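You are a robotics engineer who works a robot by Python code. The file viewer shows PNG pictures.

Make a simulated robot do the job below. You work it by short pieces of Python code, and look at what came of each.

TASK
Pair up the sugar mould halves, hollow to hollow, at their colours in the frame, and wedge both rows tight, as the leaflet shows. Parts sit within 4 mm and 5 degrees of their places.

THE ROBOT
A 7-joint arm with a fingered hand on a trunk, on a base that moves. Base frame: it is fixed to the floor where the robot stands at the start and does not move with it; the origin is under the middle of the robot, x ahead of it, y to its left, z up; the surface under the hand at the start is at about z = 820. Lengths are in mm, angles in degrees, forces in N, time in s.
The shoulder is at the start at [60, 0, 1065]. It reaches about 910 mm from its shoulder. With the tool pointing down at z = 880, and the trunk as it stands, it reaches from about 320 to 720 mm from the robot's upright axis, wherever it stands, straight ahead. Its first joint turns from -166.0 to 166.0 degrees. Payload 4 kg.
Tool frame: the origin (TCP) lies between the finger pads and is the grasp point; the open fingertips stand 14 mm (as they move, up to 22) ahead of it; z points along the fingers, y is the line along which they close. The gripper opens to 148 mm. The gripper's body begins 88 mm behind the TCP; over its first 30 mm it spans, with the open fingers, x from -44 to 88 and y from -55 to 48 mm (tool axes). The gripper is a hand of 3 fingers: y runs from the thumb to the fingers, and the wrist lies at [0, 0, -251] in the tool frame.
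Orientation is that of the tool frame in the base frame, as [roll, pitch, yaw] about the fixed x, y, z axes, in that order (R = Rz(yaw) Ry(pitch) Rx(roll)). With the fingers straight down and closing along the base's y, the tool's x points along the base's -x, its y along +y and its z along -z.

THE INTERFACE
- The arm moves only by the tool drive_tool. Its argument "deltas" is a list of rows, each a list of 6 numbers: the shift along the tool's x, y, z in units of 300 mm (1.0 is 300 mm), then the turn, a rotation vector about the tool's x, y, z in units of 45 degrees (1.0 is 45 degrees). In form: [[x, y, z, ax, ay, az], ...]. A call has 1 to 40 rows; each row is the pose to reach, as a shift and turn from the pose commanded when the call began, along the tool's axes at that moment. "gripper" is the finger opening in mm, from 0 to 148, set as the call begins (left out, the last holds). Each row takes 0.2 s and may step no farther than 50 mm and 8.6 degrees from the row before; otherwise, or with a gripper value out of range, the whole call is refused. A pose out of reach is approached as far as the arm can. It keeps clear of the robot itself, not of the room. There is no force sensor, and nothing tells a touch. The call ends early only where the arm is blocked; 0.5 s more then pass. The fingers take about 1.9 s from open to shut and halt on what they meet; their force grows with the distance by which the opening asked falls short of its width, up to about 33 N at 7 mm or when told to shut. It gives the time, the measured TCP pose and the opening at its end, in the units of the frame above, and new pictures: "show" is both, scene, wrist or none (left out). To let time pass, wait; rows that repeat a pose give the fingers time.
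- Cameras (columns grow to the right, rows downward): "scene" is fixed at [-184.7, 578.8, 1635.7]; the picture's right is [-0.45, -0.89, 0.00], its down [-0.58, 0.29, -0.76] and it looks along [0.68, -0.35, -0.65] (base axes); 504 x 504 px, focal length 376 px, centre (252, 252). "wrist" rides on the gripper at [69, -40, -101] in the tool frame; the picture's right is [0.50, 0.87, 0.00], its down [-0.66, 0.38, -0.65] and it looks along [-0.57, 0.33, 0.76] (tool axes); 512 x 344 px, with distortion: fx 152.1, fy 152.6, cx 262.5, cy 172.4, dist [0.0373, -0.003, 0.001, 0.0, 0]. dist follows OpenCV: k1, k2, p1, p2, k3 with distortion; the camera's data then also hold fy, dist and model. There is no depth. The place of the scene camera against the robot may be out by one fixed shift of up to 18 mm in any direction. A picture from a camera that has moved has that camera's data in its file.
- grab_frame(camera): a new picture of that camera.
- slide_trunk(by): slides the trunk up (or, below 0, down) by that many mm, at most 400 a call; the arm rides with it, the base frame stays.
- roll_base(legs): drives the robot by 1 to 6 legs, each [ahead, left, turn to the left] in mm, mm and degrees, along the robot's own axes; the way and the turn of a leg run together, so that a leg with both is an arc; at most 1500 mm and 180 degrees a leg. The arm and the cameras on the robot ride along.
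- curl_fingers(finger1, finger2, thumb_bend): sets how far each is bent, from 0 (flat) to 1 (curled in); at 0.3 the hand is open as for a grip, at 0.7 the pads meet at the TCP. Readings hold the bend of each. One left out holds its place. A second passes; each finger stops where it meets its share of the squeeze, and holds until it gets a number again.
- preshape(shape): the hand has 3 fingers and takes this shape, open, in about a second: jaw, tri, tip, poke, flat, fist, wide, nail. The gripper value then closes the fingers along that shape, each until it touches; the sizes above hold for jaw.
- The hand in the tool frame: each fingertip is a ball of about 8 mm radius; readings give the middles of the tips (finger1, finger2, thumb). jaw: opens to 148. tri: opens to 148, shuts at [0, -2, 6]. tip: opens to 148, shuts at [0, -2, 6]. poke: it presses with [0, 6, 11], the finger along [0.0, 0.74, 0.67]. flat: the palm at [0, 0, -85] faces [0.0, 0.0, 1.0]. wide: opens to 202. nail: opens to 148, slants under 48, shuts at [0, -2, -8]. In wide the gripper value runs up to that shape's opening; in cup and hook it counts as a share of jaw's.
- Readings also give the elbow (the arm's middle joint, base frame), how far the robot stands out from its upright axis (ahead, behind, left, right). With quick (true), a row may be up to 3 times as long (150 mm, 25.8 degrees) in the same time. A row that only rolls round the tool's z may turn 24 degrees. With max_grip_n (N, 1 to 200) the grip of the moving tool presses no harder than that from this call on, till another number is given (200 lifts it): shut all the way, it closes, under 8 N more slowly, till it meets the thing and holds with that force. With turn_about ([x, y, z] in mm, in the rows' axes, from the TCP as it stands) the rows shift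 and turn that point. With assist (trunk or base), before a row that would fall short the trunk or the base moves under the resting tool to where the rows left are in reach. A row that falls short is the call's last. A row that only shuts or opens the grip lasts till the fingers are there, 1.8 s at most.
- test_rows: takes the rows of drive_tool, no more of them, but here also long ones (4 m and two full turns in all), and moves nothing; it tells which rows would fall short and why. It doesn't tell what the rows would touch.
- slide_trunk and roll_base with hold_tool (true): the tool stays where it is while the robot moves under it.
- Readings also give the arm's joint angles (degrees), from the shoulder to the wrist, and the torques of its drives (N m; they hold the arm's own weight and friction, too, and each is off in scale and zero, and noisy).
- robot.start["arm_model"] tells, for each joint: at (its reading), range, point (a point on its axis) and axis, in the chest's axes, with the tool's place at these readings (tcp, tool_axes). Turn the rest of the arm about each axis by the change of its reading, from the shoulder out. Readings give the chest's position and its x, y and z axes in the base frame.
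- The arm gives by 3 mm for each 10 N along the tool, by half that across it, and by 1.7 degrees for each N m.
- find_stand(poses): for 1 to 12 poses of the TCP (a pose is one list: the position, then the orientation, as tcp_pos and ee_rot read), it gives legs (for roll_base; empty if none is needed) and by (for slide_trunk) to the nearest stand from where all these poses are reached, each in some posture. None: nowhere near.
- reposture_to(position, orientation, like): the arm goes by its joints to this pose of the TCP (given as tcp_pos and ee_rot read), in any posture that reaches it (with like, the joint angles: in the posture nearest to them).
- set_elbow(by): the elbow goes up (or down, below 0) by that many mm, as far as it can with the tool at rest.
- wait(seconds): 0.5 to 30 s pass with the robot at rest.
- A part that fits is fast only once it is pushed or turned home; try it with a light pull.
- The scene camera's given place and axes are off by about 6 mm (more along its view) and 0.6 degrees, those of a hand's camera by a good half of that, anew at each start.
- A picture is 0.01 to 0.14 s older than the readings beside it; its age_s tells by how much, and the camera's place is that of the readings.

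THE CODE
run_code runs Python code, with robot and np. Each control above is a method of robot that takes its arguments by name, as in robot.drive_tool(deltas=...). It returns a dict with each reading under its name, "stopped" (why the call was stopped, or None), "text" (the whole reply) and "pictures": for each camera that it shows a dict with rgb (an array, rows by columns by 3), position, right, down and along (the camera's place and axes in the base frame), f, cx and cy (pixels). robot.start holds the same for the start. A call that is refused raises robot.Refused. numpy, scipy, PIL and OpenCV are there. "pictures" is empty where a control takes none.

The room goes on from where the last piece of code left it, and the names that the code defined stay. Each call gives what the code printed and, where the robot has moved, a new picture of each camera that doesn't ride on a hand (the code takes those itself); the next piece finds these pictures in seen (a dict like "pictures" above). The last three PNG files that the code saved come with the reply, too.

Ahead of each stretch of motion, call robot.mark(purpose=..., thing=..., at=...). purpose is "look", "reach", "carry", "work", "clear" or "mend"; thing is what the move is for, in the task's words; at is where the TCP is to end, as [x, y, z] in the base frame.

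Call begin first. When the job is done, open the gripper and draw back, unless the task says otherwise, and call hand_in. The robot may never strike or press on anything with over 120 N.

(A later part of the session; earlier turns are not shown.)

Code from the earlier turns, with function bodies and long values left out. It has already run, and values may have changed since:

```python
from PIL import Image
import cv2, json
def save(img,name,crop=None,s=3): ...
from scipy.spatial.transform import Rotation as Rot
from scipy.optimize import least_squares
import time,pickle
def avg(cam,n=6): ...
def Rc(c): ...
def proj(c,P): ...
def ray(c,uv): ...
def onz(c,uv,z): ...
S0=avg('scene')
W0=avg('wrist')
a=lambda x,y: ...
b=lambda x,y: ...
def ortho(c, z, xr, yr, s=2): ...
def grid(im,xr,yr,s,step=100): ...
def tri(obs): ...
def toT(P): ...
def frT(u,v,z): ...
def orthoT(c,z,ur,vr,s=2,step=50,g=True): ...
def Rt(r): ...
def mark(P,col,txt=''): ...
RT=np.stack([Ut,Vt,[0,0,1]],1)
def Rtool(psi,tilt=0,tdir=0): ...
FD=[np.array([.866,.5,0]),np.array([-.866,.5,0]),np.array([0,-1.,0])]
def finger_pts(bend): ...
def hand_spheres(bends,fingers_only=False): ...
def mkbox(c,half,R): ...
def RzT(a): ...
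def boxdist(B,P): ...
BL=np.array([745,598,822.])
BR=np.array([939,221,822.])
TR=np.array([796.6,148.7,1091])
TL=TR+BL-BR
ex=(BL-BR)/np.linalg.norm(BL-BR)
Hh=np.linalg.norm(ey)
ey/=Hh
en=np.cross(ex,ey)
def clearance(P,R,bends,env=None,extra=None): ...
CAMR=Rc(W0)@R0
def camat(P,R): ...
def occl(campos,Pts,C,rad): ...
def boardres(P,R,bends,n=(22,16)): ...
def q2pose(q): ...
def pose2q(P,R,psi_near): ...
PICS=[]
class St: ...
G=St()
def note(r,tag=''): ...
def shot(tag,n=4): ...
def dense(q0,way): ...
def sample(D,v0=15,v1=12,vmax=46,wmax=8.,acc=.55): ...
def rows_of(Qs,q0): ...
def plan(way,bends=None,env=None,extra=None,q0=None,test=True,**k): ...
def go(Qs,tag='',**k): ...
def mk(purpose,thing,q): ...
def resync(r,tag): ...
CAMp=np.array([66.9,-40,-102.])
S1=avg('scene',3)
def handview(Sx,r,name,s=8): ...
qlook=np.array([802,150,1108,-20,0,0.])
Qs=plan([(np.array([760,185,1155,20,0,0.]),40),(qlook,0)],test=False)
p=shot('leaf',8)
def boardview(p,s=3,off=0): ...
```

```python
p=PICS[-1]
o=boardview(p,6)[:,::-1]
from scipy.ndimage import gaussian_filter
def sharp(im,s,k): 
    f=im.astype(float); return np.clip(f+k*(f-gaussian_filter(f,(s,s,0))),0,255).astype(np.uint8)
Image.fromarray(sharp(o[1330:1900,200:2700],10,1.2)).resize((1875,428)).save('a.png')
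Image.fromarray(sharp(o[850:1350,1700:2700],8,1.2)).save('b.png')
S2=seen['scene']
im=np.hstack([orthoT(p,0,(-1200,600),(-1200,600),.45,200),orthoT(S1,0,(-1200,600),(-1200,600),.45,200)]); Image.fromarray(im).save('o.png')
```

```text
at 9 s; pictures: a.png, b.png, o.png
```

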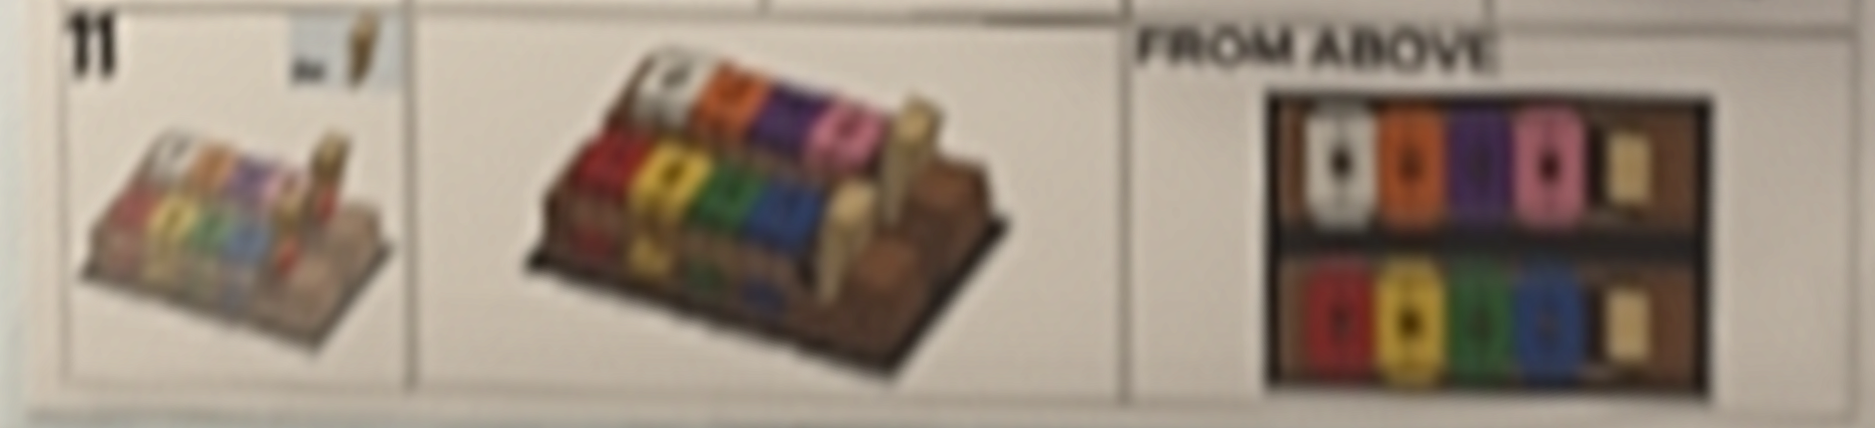

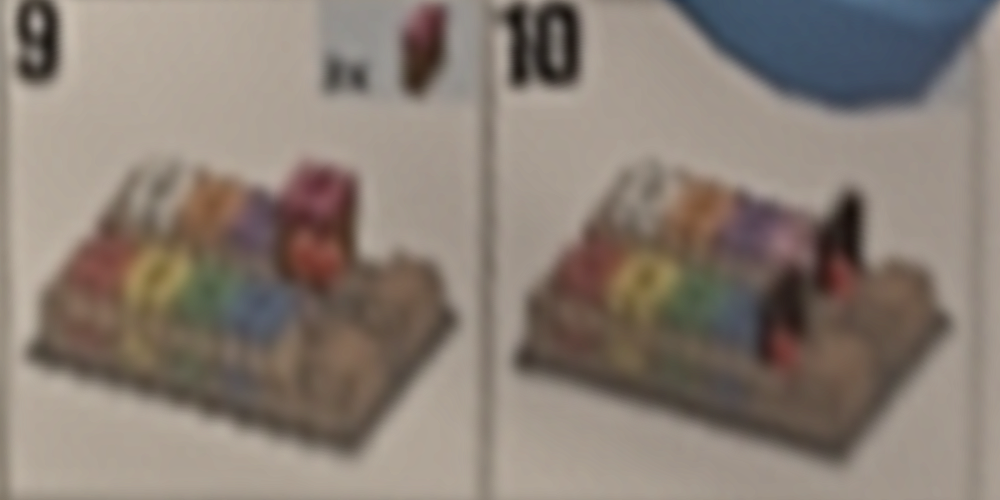

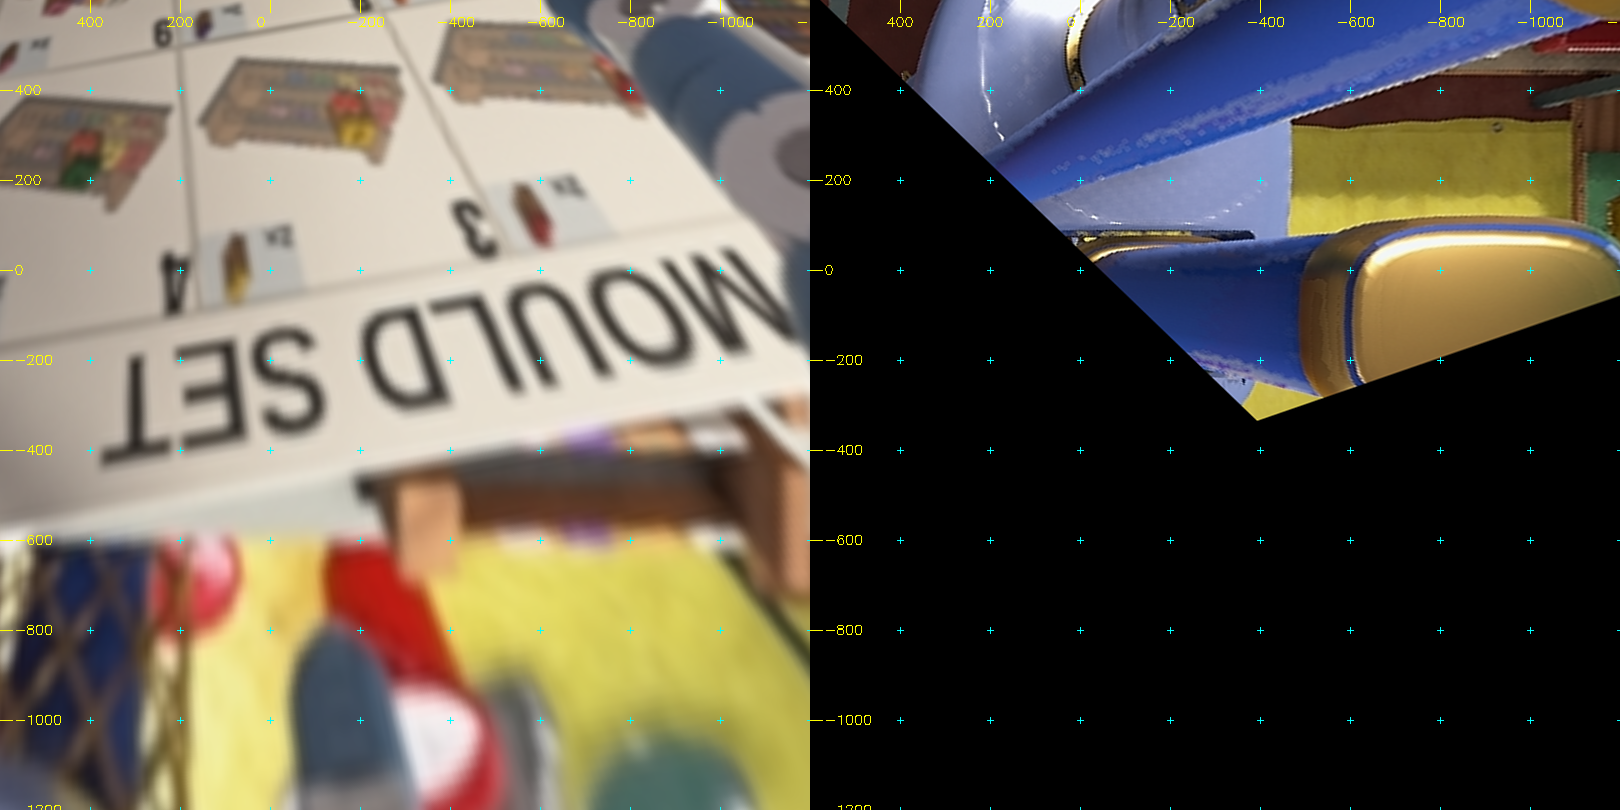

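```python
for p,s_ in zip(PICS,(0,0,1,1)): p['stand']=s_
S0['tag']='S0'
IM={p['tag']:p for p in PICS}; IM['S0']=S0
w3=lambda x,y:(x/3,y/3); w25=lambda x,y:(x/2.5,y/2.5)
obs={'LFL':{'S0':b(670,805),'start':w3(1035,605),'standL':w25(591,331)},
'LFR':{'S0':b(1115,428),'start':w3(708,595),'standL':w25(150,190)},
'TNL':{'S0':(126.5,454),'start':w3(1445,457),'standL':w25(917,222)},
'TFL':{'S0':b(12,755),'standL':w25(645,514)},
'TNR':{'S0':a(1108,570),'start':w3(305,155)},
'BTL':{'S0':b(513,402),'standL':w25(538,534),'leaf':w3(243,580)},
'BTR':{'S0':b(1058,64),'start':w3(668,868),'leaf':w3(1456,583)},
'BBL':{'S0':b(446,660),'leaf':w3(445,38)},
'PFL':{'S0':a(118,750),'standL':w25(336,149)},
'G1':{'S0':b(628,395),'start':w3(1013,803),'standL':w25(455,476)},
'G2':{'S0':b(938,193),'standL':w25(66,402)},
'OL1':{'S0':b(252,765),'leaf':w3(130,115)},
'OL2':{'S0':b(240,843),'leaf':w3(136,240)},
'PNL':{'S0':a(418,965),'start':w3(915,398)},'PNR':{'S0':a(802,664),'start':w3(605,325)},
}
names=list(obs); X0=np.array([tri([(IM[k],v) for k,v in obs[n].items()])[0] for n in names])
for i,n in enumerate(names):
    if n in('TFL','TNL','TNR','LFL','LFR','BBL','PFL','PNL','PNR'): X0[i]=onz(S0,obs[n]['S0'],820)[0]
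S0g=dict(S0)
def scene_cam(x):
    c=dict(S0g); M=Rot.from_rotvec(np.radians(x[3:6])).as_matrix()@Rc(S0g); c.update(position=S0g['position']+x[:3],right=M[0],down=M[1],along=M[2]); return c
C0=frT(550,100,0)
def wrist_cam(p,mount,odo,dp=np.zeros(6),use_given=False):
    R=p['R']; pos=(p['position'] if use_given else p['P']+R@np.array([69,-40,-101.]))+R@mount[:3]
    M=Rot.from_rotvec(np.radians(mount[3:6]+dp[3:])).as_matrix()@Rc(p)
    Z=Rot.from_euler('z',odo[2],degrees=True).as_matrix()
    pos=C0+Z@(pos-C0)+RT@np.array([odo[0],odo[1],0])+dp[:3]; M=M@Z.T
    c={k:p[k] for k in('f','fy','cx','cy','dist','rgb')}; c.update(position=pos,right=M[0],down=M[1],along=M[2]); return c
def res(x,odos):
    sc=x[:6];mo=x[6:12];od=x[12:15];X=x[15:].reshape(-1,3); r=[sc[:3]/10,sc[3:]/.6,mo[:3]/3,mo[3:]/.4,od/np.array([10,10,1])/odos]
    cams={t:(scene_cam(sc) if t=='S0' else wrist_cam(IM[t],mo,od*IM[t]['stand'])) for t in IM}
    for i,n in enumerate(names):
        for t,uv in obs[n].items(): r.append((proj(cams[t],X[i])[0]-uv)/.6)
    zs=[X[names.index(n),2] for n in('TFL','TNL','TNR','LFL','LFR','BBL')]; r.append((np.array(zs)-np.mean(zs))/1.5)
    return np.concatenate(r)
for odos in (1e-3,1):
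    f=least_squares(res,np.r_[np.zeros(15),X0.ravel()],args=(odos,),loss='soft_l1'); print(f.cost,np.round(f.x[:15],2).tolist())
print({n:toT(X)[0].round(1).tolist() for n,X in zip(names,f.x[15:].reshape(-1,3))}); print(f.fun[15:])
xr=f.x.copy()
print(proj(wrist_cam(W0,xr[6:12],np.zeros(3)),W0['P']+W0['tips']@W0['R'].T)*3)
```

```text
18.290234729659446 [13.27, 1.93, 0.14, 0.0, -0.57, -0.29, -1.06, -2.17, 0.02, 0.59, -0.81, 0.08, 0.0, 0.0, -0.0]
18.197438043996478 [10.77, 4.09, 1.44, 0.0, -0.56, -0.29, -0.51, -2.04, 0.13, 0.56, -0.81, 0.09, 0.66, 1.75, -0.01]
{'LFL': [684.1, 318.7, 832.5], 'LFR': [757.9, -92.4, 833.3], 'TNL': [406.8, 567.7, 825.8], 'TFL': [980.5, 564.7, 831.4], 'TNR': [397.5, -379.8, 831.9], 'BTL': [723.1, 327.5, 1098.4], 'BTR': [798.1, -87.8, 1099.0], 'BBL': [869.5, 353.7, 834.9], 'PFL': [629.0, 57.3, 844.7], 'G1': [767.6, 249.9, 1036.3], 'G2': [805.2, 6.6, 1042.1], 'OL1': [810.0, 481.9, 893.6], 'OL2': [752.0, 508.7, 902.1], 'PNL': [454.8, 50.3, 838.9], 'PNR': [451.3, -204.2, 845.1]}
[-0.3  0.2  0.2 -1.6 -0.8  0.3 -0.3  0.  -0.6 -2.   0.1  0.1 -0.1 -0.8  1.   0.5 -0.1 -0.2  0.3 -0.4  1.6  0.6  0.3 -0.1  0.1  0.1  0.1 -0.5  0.6  0.3  0.2
 -0.1 -0.1 -1.2 -1.   0.8 -0.4 -0.3 -0.2  1.5  0.4 -0.2 -1.1  0.3 -0.3 -0.2 -0.2  0.3  0.2 -0.1 -0.4  0.  -0.1 -0.  -0.  -0.1 -0.4 -0.2  0.1  0.   1.4  0.3
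 -0.3 -0.1  0.4  0.4 -0.   0.5  0.5  0.4 -0.   0.4 -0.1 -3.9  0.2  0.6  1.1  2.2]
[[1101.5  337.4]
 [ 789.2  641.3]
 [ 476.7  336.7]]
at 9 s; pictures: none, as the robot has not moved
```

```python
from scipy.ndimage import map_coordinates
Sc=scene_cam(xr[:6]); Sc['rgb']=S0['rgb']
def old(x,y,v0,z): return toT(onz(Sc,proj(S0g,frT(1000-y/2.5,v0-x/2.5,895)),z))[0]
PR={'z0':830.,'W':54.,'T':20.,'H':70.,'cap':12.,'pW':52.,'pT':12.,'pH':60.}
init={'yelL':(279,228,600,-118.6),'bluL':(442,212,600,-92),'purL':(460,349,600,18),'oraL':(220,550,600,62),'grnF':(443,692,600,90),'whiL':(290,947,600,-16),'grnN':(294,1118,600,-90),'pnkL':(492,1041,600,-132),'whiN':(798,1202,600,-47),
'redF':(880,202,80,44),'oraR':(632,384,80,22),'redN':(772,749,80,-116),'purR':(973,648,80,90),'yelR':(1006,825,80,124),'bluR':(957,1036,80,72),'pnkR':(945,1345,80,80),'pakN':(229,1306,600,0),'pakF':(496,582,600,-16)}
for n,(x,y,v0,h) in init.items():
    P=old(x,y,v0,890 if n[:3]=='pak' else 900); PR[n+'.u'],PR[n+'.v'],PR[n+'.a']=P[0],P[1],float(h); print(n,P)
Wc=wrist_cam(W0,xr[6:12],np.zeros(3))
for nm,o1,o2 in [('wallA far in',a(494,430),w3(598,535)),('wallB near out',a(790,578),w3(592,367)),('blockB near in',a(465,800),w3(866,453)),('blockB near out',a(415,840),w3(908,445)),('blockA far out',a(155,672),w3(855,570)),('white near',a(730,647),w3(650,367)),('blue far',a(283,608),w3(767,544)),('blue near',a(388,675),w3(781,497)),('wedgeL',a(208,298),w3(648,655)),('wedgeR',a(292,253),w3(596,650))]:
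    P,e=tri([(Sc,o1),(Wc,o2)]); print(nm,toT(P)[0],e)
Image.fromarray(np.hstack([orthoT(Sc,868,(430,880),(-270,90),2.2,20),orthoT(Wc,868,(430,880),(-270,90),2.2,20)])).save('o.png')
```

```text
yelL [911.4 479.  900. ]
bluL [917.2 414.1 900. ]
purL [862.8 407.5 900. ]
oraL [784.  503.7 900. ]
grnF [726.8 415.7 900. ]
whiL [626.2 477.6 900. ]
grnN [558.3 476.7 900. ]
pnkL [588.1 397.6 900. ]
whiN [523.  276.4 900. ]
redF [ 915.3 -278.   900. ]
oraR [ 843.9 -178.4  900. ]
redN [ 698.4 -233.   900. ]
purR [ 737.8 -313.6  900. ]
yelR [ 667.3 -326.2  900. ]
bluR [ 583.6 -305.9  900. ]
pnkR [ 460.7 -300.1  900. ]
pakN [490.4 501.9 890. ]
pakF [780.7 391.2 890. ]
wallA far in [ 641.6 -205.9  876.7] [0.2, 0.3]
wallB near out [ 463.8 -200.6  890.7] [0.3, 0.4]
blockB near in [477.4   7.4 893.6] [2.0, 2.4]
blockB near out [470.7  39.1 891.7] [0.1, 0.1]
blockA far out [615.   45.2 894. ] [0.4, 0.4]
white near [ 466.  -165.9  868.9] [0.6, 0.9]
blue far [624.6 -43.1 869.8] [0.0, 0.0]
blue near [560.7 -43.3 870.6] [0.1, 0.1]
wedgeL [ 776.9 -144.5  916.7] [0.1, 0.1]
wedgeR [ 771.9 -198.3  920.7] [0.1, 0.1]
at 9 s; pictures: o.png
```

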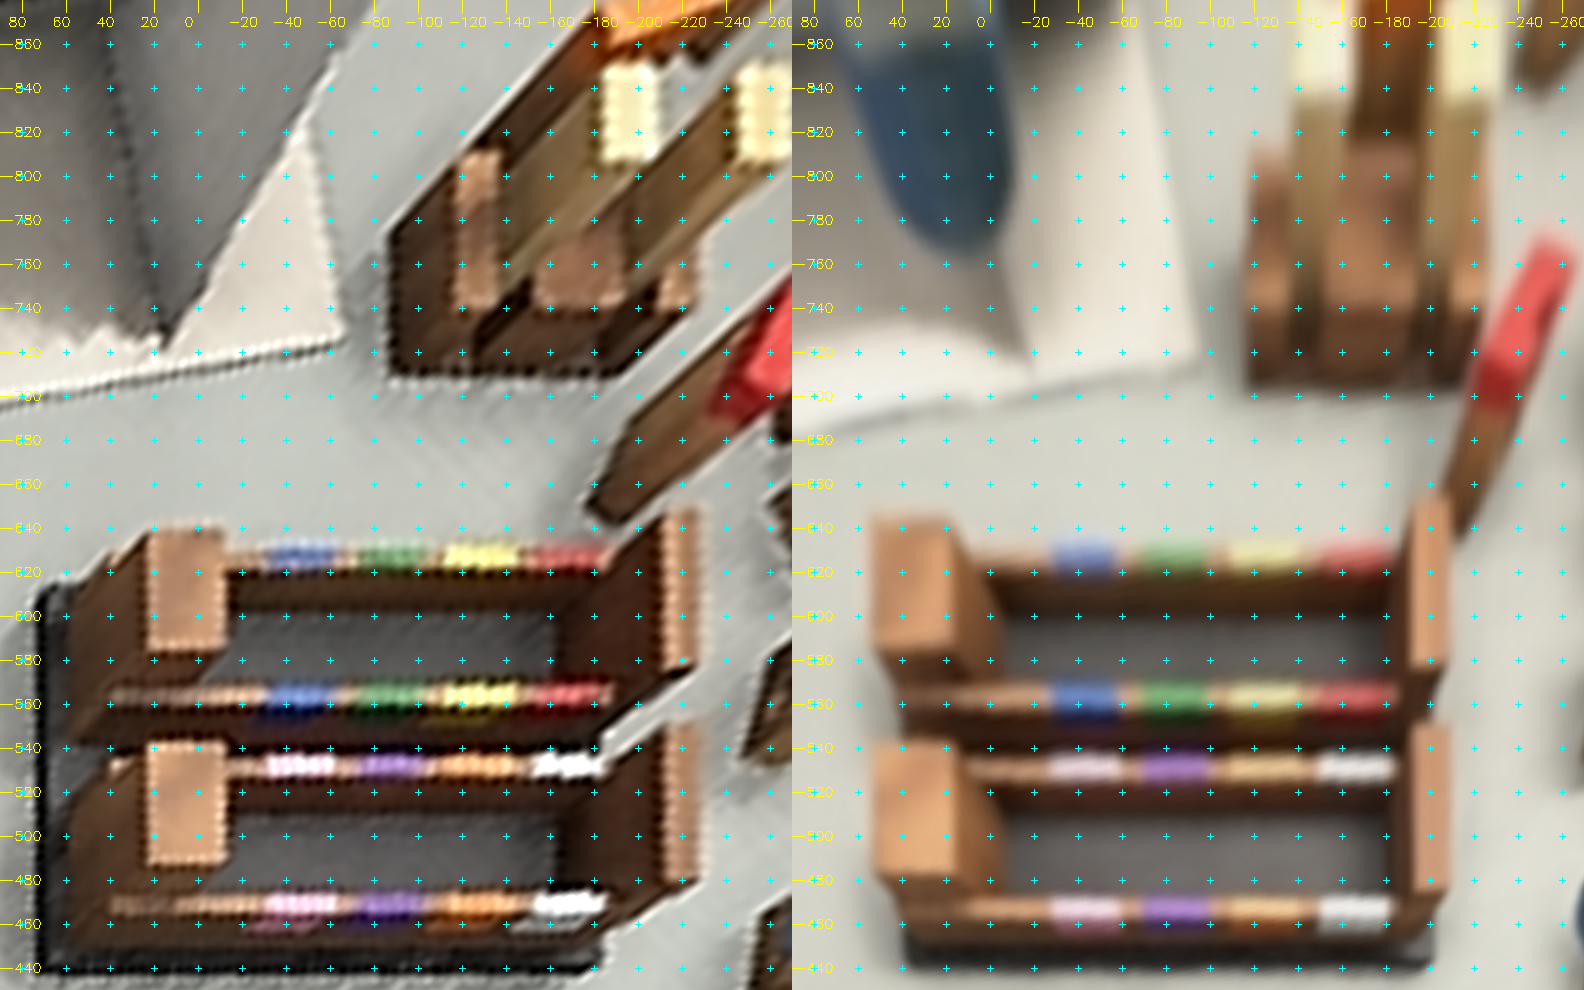

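```python
HALVES=[n for n in init if n[:3]!='pak']; PACK=['pakN','pakF']; WEDG=['wdgL','wdgR']
PR.update({'F.u':547.,'F.v':-185.,'F.a':0.,'F.pitch':96.,'F.gap':56.,'F.rail':8.,'F.floor':9.,'F.railH':39.,'F.wallH':61.,'F.wallT':15.,'F.blkH':62.,'F.b0':183.,'F.b1':193.,'F.b2':228.,'F.blkW':55.,'F.pl0':-21.,'F.pl1':240.,'F.plW':180.,'F.m0':20.,'F.mp':40.,'F.ml':30.,'F.mH':1.,
 'K.u':775.,'K.v':-172.,'K.a':0.,'K.D':70.,'K.H':38.,'K.b0':-55.,'K.b1':-36.,'K.b2':-21.,'K.b3':21.,'K.b4':35.,'K.b5':54.,
 'wW':42.,'wH':84.,'wT1':24.,'wT0':8.,'wS':0.,'wZ':4.,'wdgL.u':775.,'wdgL.v':-144.,'wdgL.a':90.,'wdgR.u':775.,'wdgR.v':-200.,'wdgR.a':90.,
 'B.u':721.,'B.v':113.,'B.a':10.2,'B.w':418.,'B.d':185.,'B.t':2.,'B.top':38.,'B.H':268.,'B.th':3.,
 'D.u':690.,'D.v':93.,'D.a':0.,'D.d':580.,'D.w':946.,'nW':13.,'nD':6.})
for i,k in enumerate('xyzabc'): PR['sc.'+k]=xr[i]; PR['mo.'+k]=xr[6+i]
PRIOR={k:(v,8.) for k,v in PR.items()}
for k in 'xyz': PRIOR['sc.'+k]=(0,12.); PRIOR['mo.'+k]=(0,3.)
for k in 'abc': PRIOR['sc.'+k]=(0,.7); PRIOR['mo.'+k]=(0,.6)
FACES=np.array([[0,1,3,2],[4,6,7,5],[0,4,5,1],[2,3,7,6],[0,2,6,4],[1,5,7,3]])
EDGES=[(i,j) for i in range(8) for j in range(i+1,8) if bin(i^j).count('1')==1]
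EF=[[k for k in range(6) if i in FACES[k] and j in FACES[k]] for i,j in EDGES]
IJK=np.array([[i,j,k] for i in (0,1) for j in (0,1) for k in (0,1)])
def hexa(x,y,z): return np.stack([np.array(x)[IJK[:,0]],np.array(y)[IJK[:,1]],np.array(z)[IJK[:,2]]],1).astype(float)
def rz(a): a=np.radians(a); c,s=np.cos(a),np.sin(a); return np.array([[c,-s,0],[s,c,0],[0,0,1]])
def local(n,P):
    # local x: the hollow's direction (thickness), y: width, z up from the bottom
    if n in HALVES:
        t,w,H=P['T']/2,P['W']/2,P['H']; return [hexa((-t,t),(-w,w),(0,H-P['cap'])),hexa((-t,t),(-w,w),(H-P['cap'],H))]
    if n in PACK: return [hexa((-P['pT']/2,P['pT']/2),(-P['pW']/2,P['pW']/2),(0,P['pH']))]
    if n in WEDG:
        V=hexa((-P['wT1']/2,P['wT1']/2),(-P['wW']/2,P['wW']/2),(0,P['wH'])); lo=IJK[:,2]==0
        V[lo,0]=P['wS']+(IJK[lo,0]-.5)*P['wT0']; return [V]
    if n=='F':
        o=[hexa((-P['F.plW']/2,P['F.plW']/2),(P['F.pl0'],P['F.pl1']),(0,P['F.floor']))]; g=P['F.gap']/2; r=P['F.rail']; fl=P['F.floor']
        for c in (-P['F.pitch']/2,P['F.pitch']/2):
            o.append(hexa((c-g-r,c+g+r),(-P['F.wallT'],0),(fl,P['F.wallH'])))
            V=hexa((c-P['F.blkW']/2,c+P['F.blkW']/2),(P['F.b1'],P['F.b2']),(fl,P['F.blkH'])); V[(IJK[:,1]==0)&(IJK[:,2]==0),1]=P['F.b0']; o.append(V)
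            for xs in ((c-g-r,c-g),(c+g,c+g+r)):
                o.append(hexa(xs,(0,P['F.b2']),(fl,P['F.railH'])))
                for k in range(4):
                    m=P['F.m0']+k*P['F.mp']; o.append(hexa(xs,(m-P['F.ml']/2,m+P['F.ml']/2),(P['F.railH']-.3,P['F.railH']+.3)))
        return o
    if n=='K': return [hexa((-P['K.D']/2,P['K.D']/2),(P['K.b%d'%i],P['K.b%d'%(i+1)]),(0,P['K.H'])) for i in (0,2,4)]+[hexa((-P['K.D']/2,P['K.D']/2),(P['K.b0'],P['K.b5']),(0,P['wZ']))]
    if n=='B':
        w=P['B.w']/2; V=hexa((P['B.d']-P['B.th'],P['B.d']),(-w,w),(0,P['B.H'])); V[IJK[:,2]==1,0]+=P['B.top']-P['B.d']
        return [hexa((0,P['B.d']),(-w,w),(0,P['B.t'])),V]
    if n=='D': return [hexa((-P['D.d']/2,P['D.d']/2),(-P['D.w']/2,P['D.w']/2),(-25,0))]
def objpose(key,P,im=None):
    n=key.split('@')[0]
    if key.endswith('@h'):
        Rl=Rot.from_rotvec(np.radians([P[key+'.'+k] for k in 'abc'])).as_matrix()@HELD[key]; Pt,Rt_=toolpose(im,P)
        R=Rt_@Rl; H={True:P['H']}.get(n in HALVES,P['pH'] if n in PACK else P['wH'])
        return Pt+Rt_@np.array([P[key+'.'+k] for k in 'xyz'])-R[:,2]*H,R
    z=P['z0']+(P['F.floor'] if '@f' in key else P['wZ'] if n in WEDG else 0)+P.get(key+'.z',0)
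    R=RT@rz(P[key+'.a'])
    if key+'.t' in P: R=R@Rot.from_euler('y',P[key+'.t'],degrees=True).as_matrix()
    return frT(P[key+'.u'],P[key+'.v'],z),R
HELD={}
def verts(key,P,im=None):
    o,R=objpose(key,P,im); return np.array(local(key.split('@')[0],P))@R.T+o
USEGIVEN=False
def toolpose(im,P):
    t=im['tag']; dp=np.array([P.get(t+':'+k,0.) for k in 'xyzabc']); s=im['stand']; od=[P.get(f'od{s}.'+k,0.) for k in 'uva']
    Z=rz(od[2]); p0=im['position']-im['R']@np.array([69,-40,-101.]) if USEGIVEN else im['P']
    return C0+Z@(p0-C0)+RT@np.array([od[0],od[1],0])+dp[:3],Z@Rot.from_rotvec(np.radians(dp[3:])).as_matrix()@im['R']
def cam(im,P=None):
    P=P or PR
    if 'dist' not in im:
        c=scene_cam(np.array([P['sc.'+k] for k in 'xyzabc'])); c['rgb']=im['rgb']; return c
    Pt,R=toolpose(im,P); M=Rot.from_rotvec(np.radians([P['mo.'+k] for k in 'abc'])).as_matrix()@CAMR@R.T
    c={k:im[k] for k in('f','fy','cx','cy','dist','rgb')}; c['f']*=1+P.get('mo.f',0)/100; c['fy']*=1+P.get('mo.f',0)/100
    c.update(position=Pt+R@(np.array([69,-40,-101.])+[P['mo.'+k] for k in 'xyz']),right=M[0],down=M[1],along=M[2]); return c
STATE={n:n for n in HALVES+PACK+WEDG+['F','K','B','D']}
for im in IM.values(): im['state']=dict(STATE)
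def planes(V):
    F=V[:,FACES]; N=np.cross(F[:,:,2]-F[:,:,0],F[:,:,3]-F[:,:,1]); N/=np.linalg.norm(N,axis=2,keepdims=True)+1e-12; c=F.mean(2)
    N*=np.sign(np.sum(N*(c-V.mean(1)[:,None]),2))[...,None]; return N,np.sum(N*c,2)
def hidden(C,X,N,D,shrink=.25):
    d=X-C; den=np.einsum('ij,bfj->ibf',d,N); num=(D-shrink-N@C)[None]
    with np.errstate(divide='ignore',invalid='ignore'): t=num/den
    t0=np.where(den<0,t,-1e9).max(2); t1=np.where(den>0,t,1e9).min(2); return ((np.maximum(t0,0)<np.minimum(t1,1))).any(1)
def handmask(im):
    if 'mask' in im: return im['mask']
    m=np.zeros(im['rgb'].shape[:2],bool)
    if 'dist' in im:
        c=cam(im); Pt,R=toolpose(im,PR); S=fing_spheres(im); yy,xx=np.mgrid[:344,:512]; d=ray(c,np.stack([xx.ravel()+.5,yy.ravel()+.5],1))
        w=Pt+S[:,:3]@R.T-c['position']; t=d@w.T; m=((np.sum(w*w,1)-t*t<(S[:,3]+2.5)**2)&(t>0)).any(1).reshape(344,512); m[268:]=True
        m=cv2.dilate(m.astype(np.uint8),np.ones((7,7),np.uint8))>0
    im['mask']=m; return m
def fing_spheres(im):
    S=hand_spheres(im['bend'],True)
    for i in range(3):
        s=S[i*15:(i+1)*15]; s[:,:3]+=np.linspace(0,1,15)[:,None]*(im['tips'][i]+FD[i]*2-s[-1,:3]); s[-1,3]=9
    return S
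m=np.zeros((504,504),np.uint8); cv2.fillPoly(m,[np.array([(308,216),(308,196),(335,160),(380,160),(380,220),(358,220),(357,247),(343,247),(344,205),(330,200),(318,216)])],1); cv2.fillPoly(m,[np.array([(108,280),(122,225),(233,158),(226,246),(170,293)])],0); S0['mask']=m>0
def samples(im,P,keys=None,step=2.5):
    c=cam(im,P); C=c['position']; ks=list(im['state'].values()); VV=[verts(k,P,im) for k in ks]; N,D=planes(np.concatenate(VV)); out=[]; off=0
    for k,V in zip(ks,VV):
        for bi in range(len(V)):
            if keys is not None and k not in keys: continue
            front=N[off+bi]@C-D[off+bi]; dist=np.linalg.norm(V[bi].mean(0)-C); n=k.split('@')[0]
            for (i,j),ef in zip(EDGES,EF):
                if front[ef].max()<=0: continue
                if n in HALVES and bi==0 and IJK[i,2]==1 and IJK[j,2]==1: continue
                if n=='D' and (IJK[i,2]==0 or IJK[j,2]==0): continue
                if n=='F' and abs(V[bi,1,2]-V[bi,0,2])<1 and (IJK[i,2]==0 or IJK[j,2]==0 or IJK[i,1]!=IJK[j,1]): continue
                ts=np.linspace(0,1,9); X=V[bi,i]+(V[bi,j]-V[bi,i])*ts[:,None]; dd=(X-C)/np.linalg.norm(X-C,axis=1)[:,None]
                if (dd@c['along']).max()<.42: continue
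                Lp=np.arccos(np.clip(dd[0]@dd[-1],-1,1))*c['f']
                if Lp<2: continue
                mm=int(np.clip(round((Lp-2)/step),1,24)); e=min(1.5/Lp,.3); ts=e+(1-2*e)*(np.arange(mm)+.5)/mm
                out+=[(k,bi,i,j,t,V[bi,i]+(V[bi,j]-V[bi,i])*t,V[bi,j]-V[bi,i]) for t in ts]
        off+=len(V)
    if not out: return [],np.zeros((0,2)),np.zeros((0,2))
    X=np.array([o[5] for o in out]); Dn=np.array([o[6] for o in out]); Dn/=np.linalg.norm(Dn,axis=1)[:,None]
    ok=((X-C)@c['along']/np.linalg.norm(X-C,axis=1)>.42)&~hidden(C,X,N,D); uv=proj(c,X); tg=proj(c,X+Dn*.3)-uv; tg/=np.linalg.norm(tg,axis=1)[:,None]+1e-12
    Hh_,Ww=im['rgb'].shape[:2]; ok&=(uv[:,0]>4)&(uv[:,0]<Ww-4)&(uv[:,1]>4)&(uv[:,1]<Hh_-4)
    idx=np.where(ok)[0]; idx=idx[~handmask(im)[uv[idx,1].astype(int),uv[idx,0].astype(int)]]
    return [out[i] for i in idx],uv[idx],np.stack([-tg[idx,1],tg[idx,0]],1)
GAM=1.
def measure(im,uv,nr,R=2.):
    if im.get('gam')!=GAM: im['lin']=(255*(np.clip(im['rgb'],0,255)/255)**GAM).astype(np.float32); im['gam']=GAM
    s=np.arange(-R-1,R+1.01,.25); tg=np.stack([nr[:,1],-nr[:,0]],1); prof=0
    for t in (-1,0,1):
        Q=uv[:,None]+s[None,:,None]*nr[:,None]+t*tg[:,None]-.5
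        prof=prof+cv2.remap(im['lin'],Q[...,0].astype(np.float32),Q[...,1].astype(np.float32),cv2.INTER_CUBIC,borderMode=cv2.BORDER_REPLICATE)/3
    g=np.linalg.norm(prof[:,4:]-prof[:,:-4],axis=2); s=s[2:-2]; g=gaussian_filter(g,(0,1),mode='nearest')
    pk=np.zeros_like(g,bool); pk[:,1:-1]=(g[:,1:-1]>=g[:,2:])&(g[:,1:-1]>g[:,:-2])
    sc=np.where(pk,g*np.exp(-.5*(s/(R*.7))**2),0); k=np.clip(sc.argmax(1),1,len(s)-2); ii=np.arange(len(k))
    gm,g0,gp=g[ii,k-1],g[ii,k],g[ii,k+1]; d=s[k]+.25*np.clip(.5*(gm-gp)/(gm-2*g0+gp-1e-9),-1,1)
    w=np.where(sc.max(1)>0,np.clip((g0-5)/25,0,1),0); return d,w
def overlay(im,name=None,s=3,crop=None,keys=None):
    o,uv,nr=samples(im,PR,keys,step=1.5); x0,y0,x1,y1=crop or (0,0,im['rgb'].shape[1],im['rgb'].shape[0])
    I=cv2.resize(np.clip(im['rgb'],0,255).astype(np.uint8)[y0:y1,x0:x1],None,fx=s,fy=s,interpolation=cv2.INTER_CUBIC)
    for p in (uv-[x0,y0])*s: cv2.circle(I,(int(p[0]),int(p[1])),1,(0,255,255),-1 if s>4 else 1) if s>3 else cv2.rectangle(I,(int(p[0])-1,int(p[1])-1),(int(p[0]),int(p[1])),(0,255,255),-1)
    if name: Image.fromarray(I).save(name)
    return I
def addpic(im,sp=.8,sa=.12):
    IM[im['tag']]=im
    for k in 'xyzabc': n=im['tag']+':'+k; PR[n]=0.; PRIOR[n]=(0.,sp if k in 'xyz' else sa)
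for p in PICS: addpic(p)
SIG={}
def fit(tags,free,Rs=(3,2,1.5),keys=None,verbose=True,wt=None):
    free=list(free)
    for R in Rs:
        data=[]
        for t in tags:
            im=IM[t]; o,uv,nr=samples(im,PR,keys)
            if not o: continue
            d,w=measure(im,uv,nr,R); g=w>0; o=[x for x,k in zip(o,g) if k]
            if not o: continue
            ks=np.array([x[0] for x in o]); grp={k:(np.where(ks==k)[0],np.array([x[1:4] for x in o if x[0]==k]),np.array([x[4] for x in o if x[0]==k])) for k in set(ks)}
            w=w[g]*np.array([(wt or {}).get(k,{'D':.3,'B':.5,'K':.4}.get(k,1)) for k in ks])
            data.append((im,grp,(uv+nr*d[:,None])[g],nr[g],w))
        def pts(dd,P,cache,only=None,X=None):
            im,grp=dd[:2]; X=np.zeros((len(dd[2]),3)) if X is None else X.copy()
            for k,(ix,bij,t) in grp.items():
                if only is not None and k not in only and not k.endswith('@h'): continue
                if k.endswith('@h'): V=verts(k,P,im)
                else:
                    if k not in cache: cache[k]=verts(k,P)
                    V=cache[k]
                X[ix]=V[bij[:,0],bij[:,1]]*(1-t[:,None])+V[bij[:,0],bij[:,2]]*t[:,None]
            return X
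        rs=lambda dd,c,X:np.sum((proj(c,X)-dd[2])*dd[3],1)
        for it in range(3):
            cache={}; Xs=[pts(dd,PR,cache) for dd in data]; cs=[cam(dd[0]) for dd in data]; r0=[rs(*z) for z in zip(data,cs,Xs)]
            offs=np.r_[0,np.cumsum([len(r) for r in r0])]; J=np.zeros((offs[-1],len(free)),np.float32)
            for j,n in enumerate(free):
                P=dict(PR); P[n]+=.02; cache={}; iscam=':' in n or n[:3] in('sc.','mo.') or n[:2]=='od'; own=n.split('.')[0]
                only=[] if iscam else [own] if ('.' in n and own!='F') else None
                for i,dd in enumerate(data):
                    if ':' in n and n.split(':')[0]!=dd[0]['tag']: continue
                    if not iscam and only and only[0] not in dd[1]: continue
                    J[offs[i]:offs[i+1],j]=(rs(dd,cam(dd[0],P) if iscam else cs[i],pts(dd,P,cache,only,Xs[i]))-r0[i])/.02
            r=np.concatenate(r0); w=np.concatenate([dd[4] for dd in data]); W=w/(1+(r/(.3*R))**2)/.7**2
            pw=np.array([1/PRIOR[n][1]**2 for n in free]); pr=np.array([PR[n]-PRIOR[n][0] for n in free])
            A=(J.T*W)@J+np.diag(pw); dx=-np.linalg.solve(A,J.T@(W*r)+pw*pr)
            for n,d in zip(free,dx): PR[n]+=d
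    SIG.update(zip(free,np.sqrt(np.diag(np.linalg.inv(A)))))
    if verbose: print('fit',{dd[0]['tag']:(len(x),round(float(np.median(np.abs(x))),2)) for dd,x in zip(data,r0)})
def show(pref): print(' '.join(f"{n}={PR[n]:.1f}({SIG.get(n,0):.1f})" for n in PR if any(n.startswith(p) or (p=='' and '.' not in n and ':' not in n) for p in pref if p) or ('' in pref and '.' not in n and ':' not in n)))
t0=time.time()
fit(list(IM),list(PR),Rs=(3,2.5,2,1.5,1.5)); print(time.time()-t0)
show(['','sc.','mo.','F.','K.','B.','D.','wdg']); show(HALVES+PACK); show([t+':' for t in IM])
overlay(S0,'a.png',7,(220,165,390,315)); overlay(S0,'b.png',6,(35,250,225,420)); overlay(IM['start'],'c.png',6,(140,90,340,250))
```

```text
fit {'start': (736, 0.21), 'up': (797, 0.23), 'standL': (582, 0.24), 'leaf': (450, 0.5), 'S0': (1517, 0.18)}
12.341564416885376
z0=833.3(2.9) W=52.1(0.3) T=20.1(0.2) H=68.8(0.4) cap=15.9(0.4) pW=51.3(0.6) pT=13.9(0.4) pH=58.3(0.6) F.u=545.9(0.8) F.v=-185.4(0.9) F.a=0.3(0.1) F.pitch=94.0(0.3) F.gap=53.9(0.3) F.rail=8.8(0.2) F.floor=3.8(0.5) F.railH=34.8(0.4) F.wallH=58.0(0.7) F.wallT=15.6(0.4) F.blkH=57.7(0.5) F.b0=186.0(1.2) F.b1=192.2(0.6) F.b2=226.6(0.6) F.blkW=54.6(0.6) F.pl0=-25.6(0.7) F.pl1=236.9(0.7) F.plW=185.7(0.6) F.m0=19.9(0.6) F.mp=40.4(0.3) F.ml=30.7(0.6) F.mH=1.0(8.0) K.u=772.7(1.1) K.v=-171.8(3.2) K.a=-0.6(0.7) K.D=69.8(1.3) K.H=34.0(0.8) K.b0=-54.4(3.2) K.b1=-37.7(3.5) K.b2=-21.5(3.4) K.b3=19.6(3.4) K.b4=36.7(3.2) K.b5=55.4(3.1) wW=40.4(1.3) wH=82.6(1.2) wT1=23.6(1.0) wT0=10.7(2.0) wS=-1.3(1.4) wZ=-0.3(0.9) wdgL.u=775.5(1.2) wdgL.v=-145.1(1.2) wdgL.a=87.4(2.2) wdgR.u=774.6(1.4) wdgR.v=-202.2(1.2) wdgR.a=87.7(1.8) B.u=719.2(0.7) B.v=112.0(0.7) B.a=10.1(0.2) B.w=420.6(1.2) B.d=185.8(1.7) B.t=0.3(0.6) B.top=43.6(2.8) B.H=262.0(0.9) B.th=-0.1(0.6) D.u=686.3(1.1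) D.v=95.0(1.2) D.a=-0.2(0.2) D.d=573.9(2.2) D.w=943.5(2.6) nW=13.0(8.0) nD=6.0(8.0) sc.x=9.5(2.1) mo.x=-3.6(0.9) sc.y=1.3(2.2) mo.y=0.8(0.9) sc.z=1.8(3.2) mo.z=0.6(2.7) sc.a=0.1(0.1) mo.a=0.1(0.1) sc.b=-0.5(0.1) mo.b=-0.6(0.1) sc.c=-0.4(0.1) mo.c=0.0(0.1)
yelL.u=907.6(1.5) yelL.v=480.2(1.2) yelL.a=-120.0(1.1) bluL.u=911.2(1.6) bluL.v=414.4(1.2) bluL.a=-92.1(1.5) purL.u=858.3(1.0) purL.v=406.8(1.0) purL.a=16.4(0.6) oraL.u=779.8(1.1) oraL.v=504.2(1.1) oraL.a=61.6(0.7) grnF.u=722.7(1.0) grnF.v=414.8(0.9) grnF.a=91.2(0.9) whiL.u=621.2(1.0) whiL.v=477.7(1.0) whiL.a=-19.5(1.2) grnN.u=555.4(1.0) grnN.v=476.6(1.0) grnN.a=-91.1(0.9) pnkL.u=584.0(0.9) pnkL.v=397.1(0.9) pnkL.a=-132.1(1.0) whiN.u=518.3(0.7) whiN.v=277.8(0.7) whiN.a=-47.5(1.2) redF.u=909.9(1.3) redF.v=-275.9(1.4) redF.a=47.5(1.3) oraR.u=837.9(1.1) oraR.v=-174.3(1.2) oraR.a=21.7(1.5) redN.u=693.5(1.3) redN.v=-230.7(1.1) redN.a=-114.9(1.0) purR.u=733.0(1.5) purR.v=-308.7(1.4) purR.a=92.3(2.7) yelR.u=660.2(1.5) yelR.v=-317.9(1.5) yelR.a=117.9(4.2) bluR.u=579.4(1.3) bluR.v=-301.1(1.2) bluR.a=73.1(1.5) pnkR.u=457.6(1.1) pnkR.v=-299.6(1.3) pnkR.a=78.2(2.0) pakN.u=487.5(1.0) pakN.v=502.3(1.1) pakN.a=-1.7(0.9) pakF.u=775.2(0.9) pakF.v=390.9(1.0) pakF.a=-18.8(1.2)
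start:x=-0.3(0.6) start:y=-0.4(0.6) start:z=-0.5(0.6) start:a=-0.0(0.1) start:b=0.0(0.1) start:c=0.0(0.1) up:x=0.6(0.6) up:y=-0.3(0.6) up:z=-0.4(0.6) up:a=-0.0(0.1) up:b=0.0(0.1) up:c=0.1(0.1) standL:x=0.2(0.7) standL:y=0.8(0.7) standL:z=0.3(0.6) standL:a=0.0(0.1) standL:b=-0.1(0.1) standL:c=-0.0(0.1) leaf:x=0.4(0.8) leaf:y=-0.1(0.8) leaf:z=0.5(0.5) leaf:a=-0.1(0.1) leaf:b=-0.0(0.1) leaf:c=-0.0(0.1)
at 9 s; pictures: a.png, b.png, c.png
```

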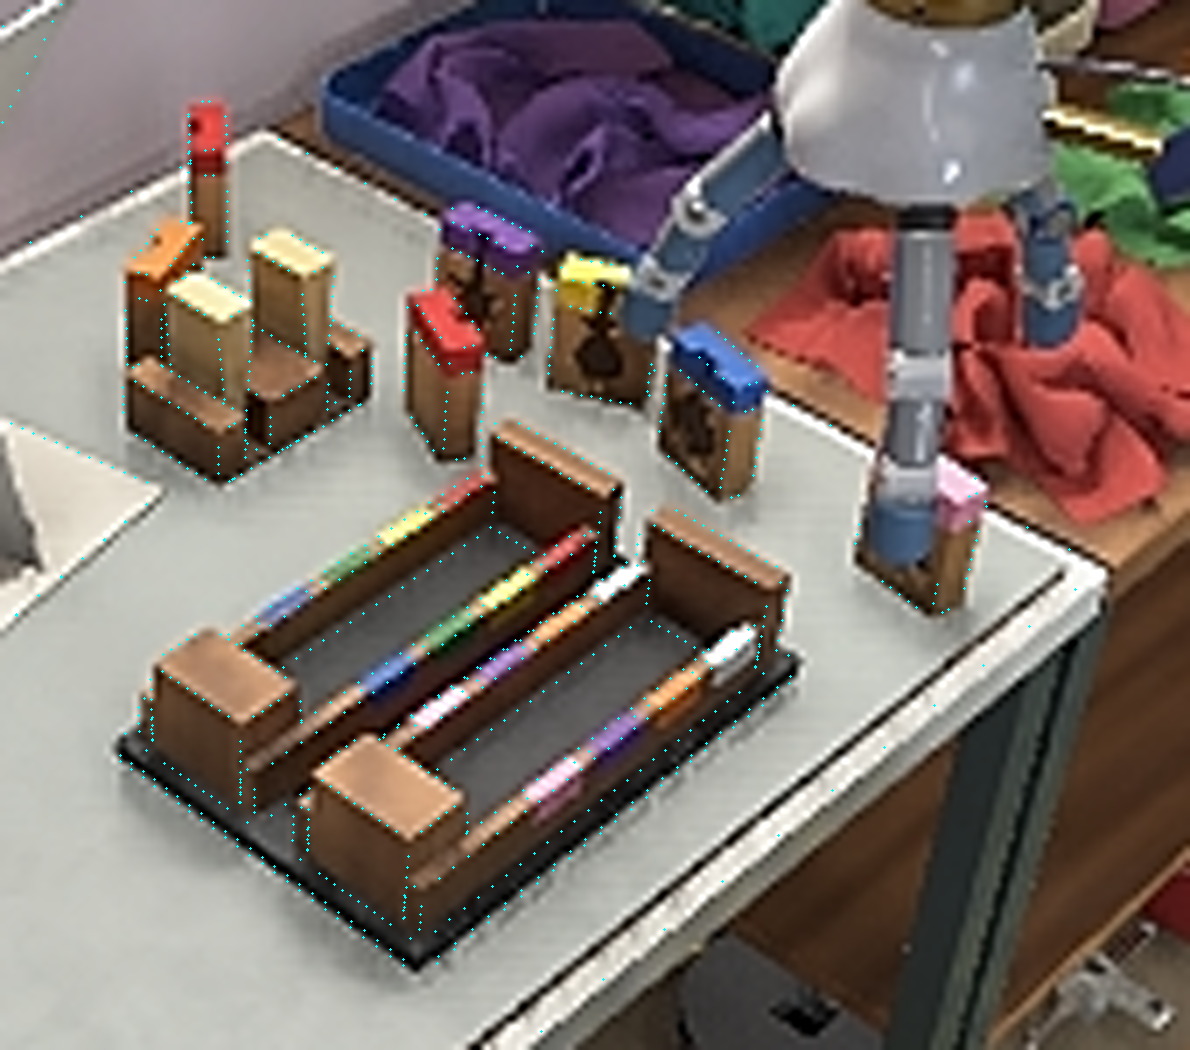

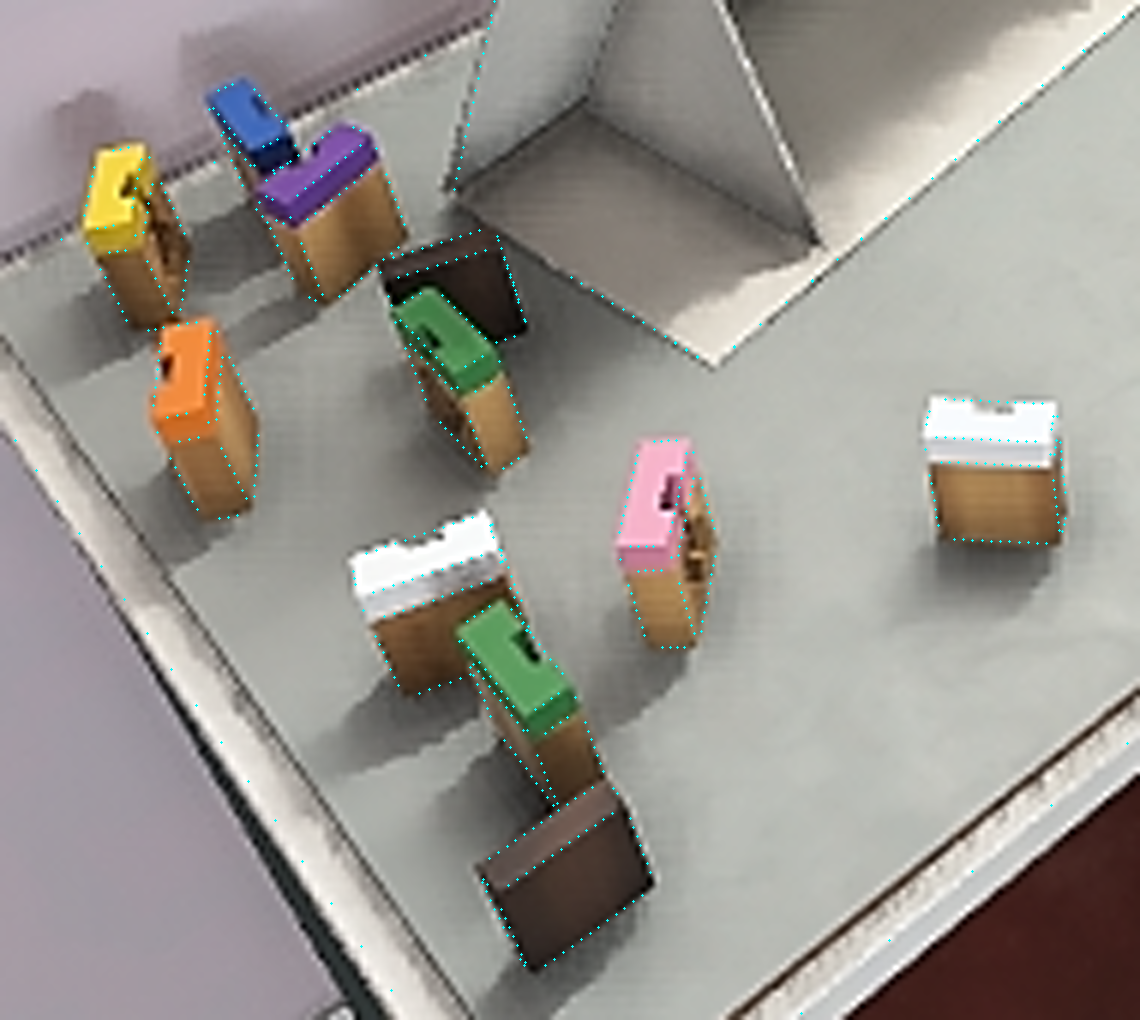

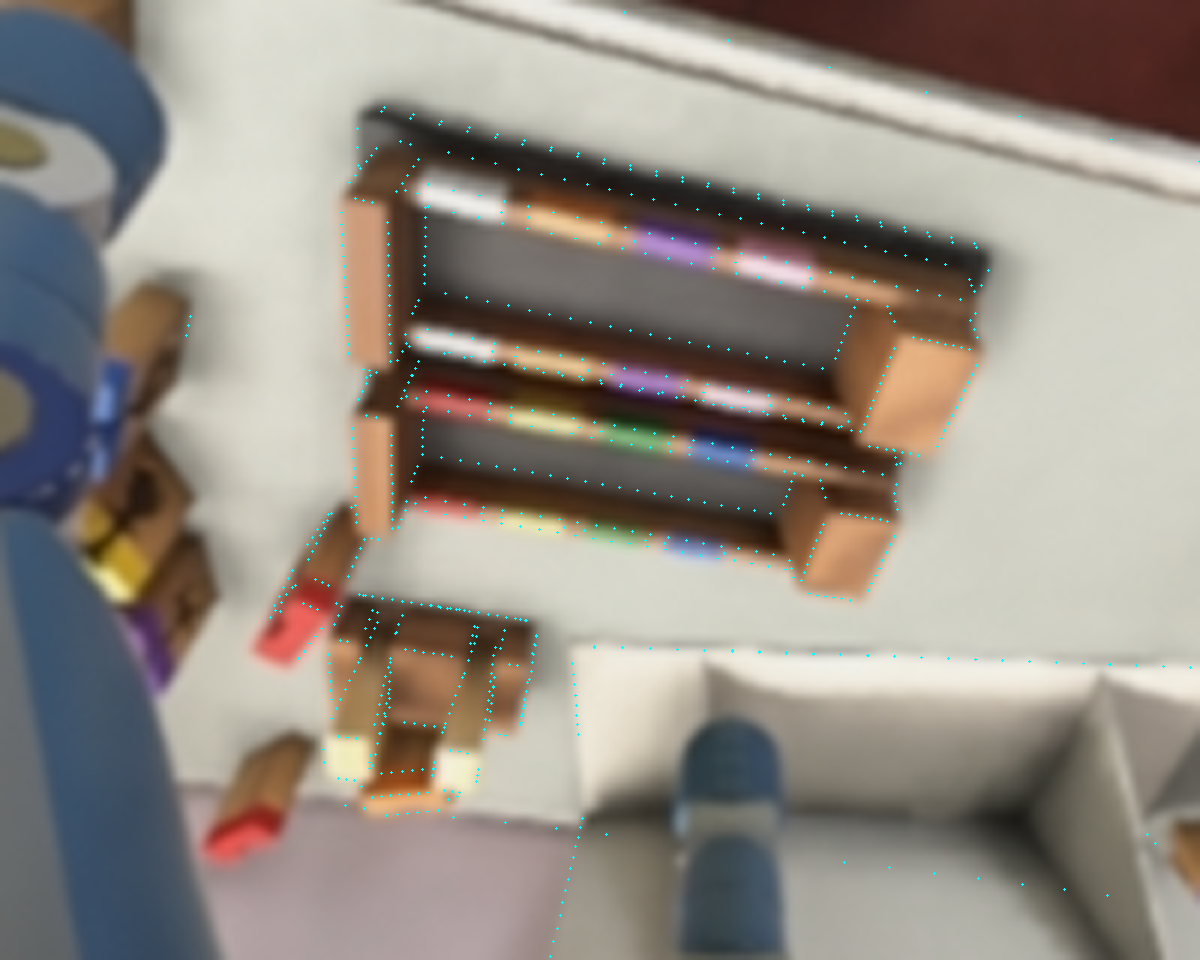

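```python
def env(skip=()):
    E={'wall':mkbox(frT(1032,0,1000),[50,2000,1000],RT),'shelf':mkbox(frT(830,-795,1140),[160,410,55],RT),
       'bins':mkbox(frT(850,-690,850),[140,300,35],RT),'table':mkbox(frT(690,95,PR['z0']-20),[293,481,20],RT)}
    for n,k in STATE.items():
        if n in skip or n=='D' or k.endswith('@h'): continue
        o,R=objpose(k,PR); L=np.array(local(n,PR))
        if n=='B':
            V=L[1]@R.T+o; e2=V[1]-V[0]; h2=np.linalg.norm(e2); e2/=h2; e1=R[:,1]
            E['board']=mkbox(V.mean(0),[PR['B.w']/2+2,h2/2+3,4],np.stack([e1,e2,np.cross(e1,e2)],1))
            E['gusset']=mkbox(o+R@np.array([70,0,100]),[70,135,100],R); continue
        if n in HALVES: L=L.reshape(1,-1,3)
        for i,V in enumerate(L):
            if n=='F' and np.ptp(V[:,2])<1: continue
            E[n+(str(i) if len(L)>1 else '')]=mkbox(o+R@((V.max(0)+V.min(0))/2),(V.max(0)-V.min(0))/2,R)
    return E
G.stand=1
def pic(tag,n=4):
    p=shot(tag,n); p['stand']=G.stand; p['state']=dict(STATE); addpic(p); return p
def roll_to(u,v,tag):
    c=np.array(G.r['chest position']); ax=np.array(G.r['chest axes'])[0]; h=np.arctan2(ax[1],ax[0])
    d=frT(u,v,0)[:2]-c[:2]; leg=rz(-np.degrees(h))[:2,:2]@d
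    r=robot.roll_base(legs=[[float(leg[0]),float(leg[1]),0.]]); resync(r,tag); print('chest',toT(r['chest position'])[0]); G.stand+=1
    for k,s_ in zip('uva',(1.5,1.5,.15)): PR[f'od{G.stand}.{k}']=0.; PRIOR[f'od{G.stand}.{k}']=(0.,s_)
    return r
TIPS=[]
def curl(tag,**k):
    r=robot.curl_fingers(**k); note(r,tag); print('  bend',r['bend'],'tips',r['fingertips'],'open',r['opening']); TIPS.append((tag,r['bend'],r['fingertips'])); return r
mk('reach','red mould half',[888,-256,895])
Qs=plan([(np.array([798,155,1138,-19,0,0.]),15),(np.array([784,215,1142,-12,0,0.]),0)],env=env())
go(Qs,'lift'); p=pic('leaf2')
roll_to(153,-190,'rollR')
p=pic('R0')
curl('shape',finger1=.35,finger2=.7,thumb_bend=.7)
p=pic('R1')
overlay(IM['R0'],'a.png',3); overlay(p,'b.png',3)
```

```text
4 rows; clear {'board': 30.1, 'gusset': 70.6, 'wall': 77.1, 'purL': 247.4, 'pakF': 248.4}
every row is in reach
lift t 11.2 stop None meas [ 784.5  213.8 1140.   -12.1    0.     0.1] err [ 0.5 -1.2 -2.  -0.1  0.   0.1] q [-1.8, 48.9, -23.6, 39.4, 17.6, 94.1, 88.4] chest z 1136.3
rollR t 14.5 stop None meas [ 801.9 -261.4 1138.6  -12.1    0.     0.1] err [0. 0. 0. 0. 0. 0.] q [-1.8, 48.8, -23.6, 39.3, 17.6, 94.1, 88.4] chest z 1136.4
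base [ 153.5 -182.1] 16.2
chest [ 153.7 -185.9 1136.4]
shape t 16.5 stop None meas [ 801.6 -261.5 1139.   -12.1    0.     0.1] err [-0.3 -0.1  0.4  0.   0.   0. ] q [-1.7, 48.8, -23.6, 39.4, 17.6, 94.1, 88.3] chest z 1136.4
  bend [0.35, 0.69, 0.7] tips [[62.9, 36.9, 5.7], [-7.9, 4.6, 6.3], [-0.8, -7.6, 5.9]] open 62.3
at 17 s; pictures: scene, a.png, b.png
```

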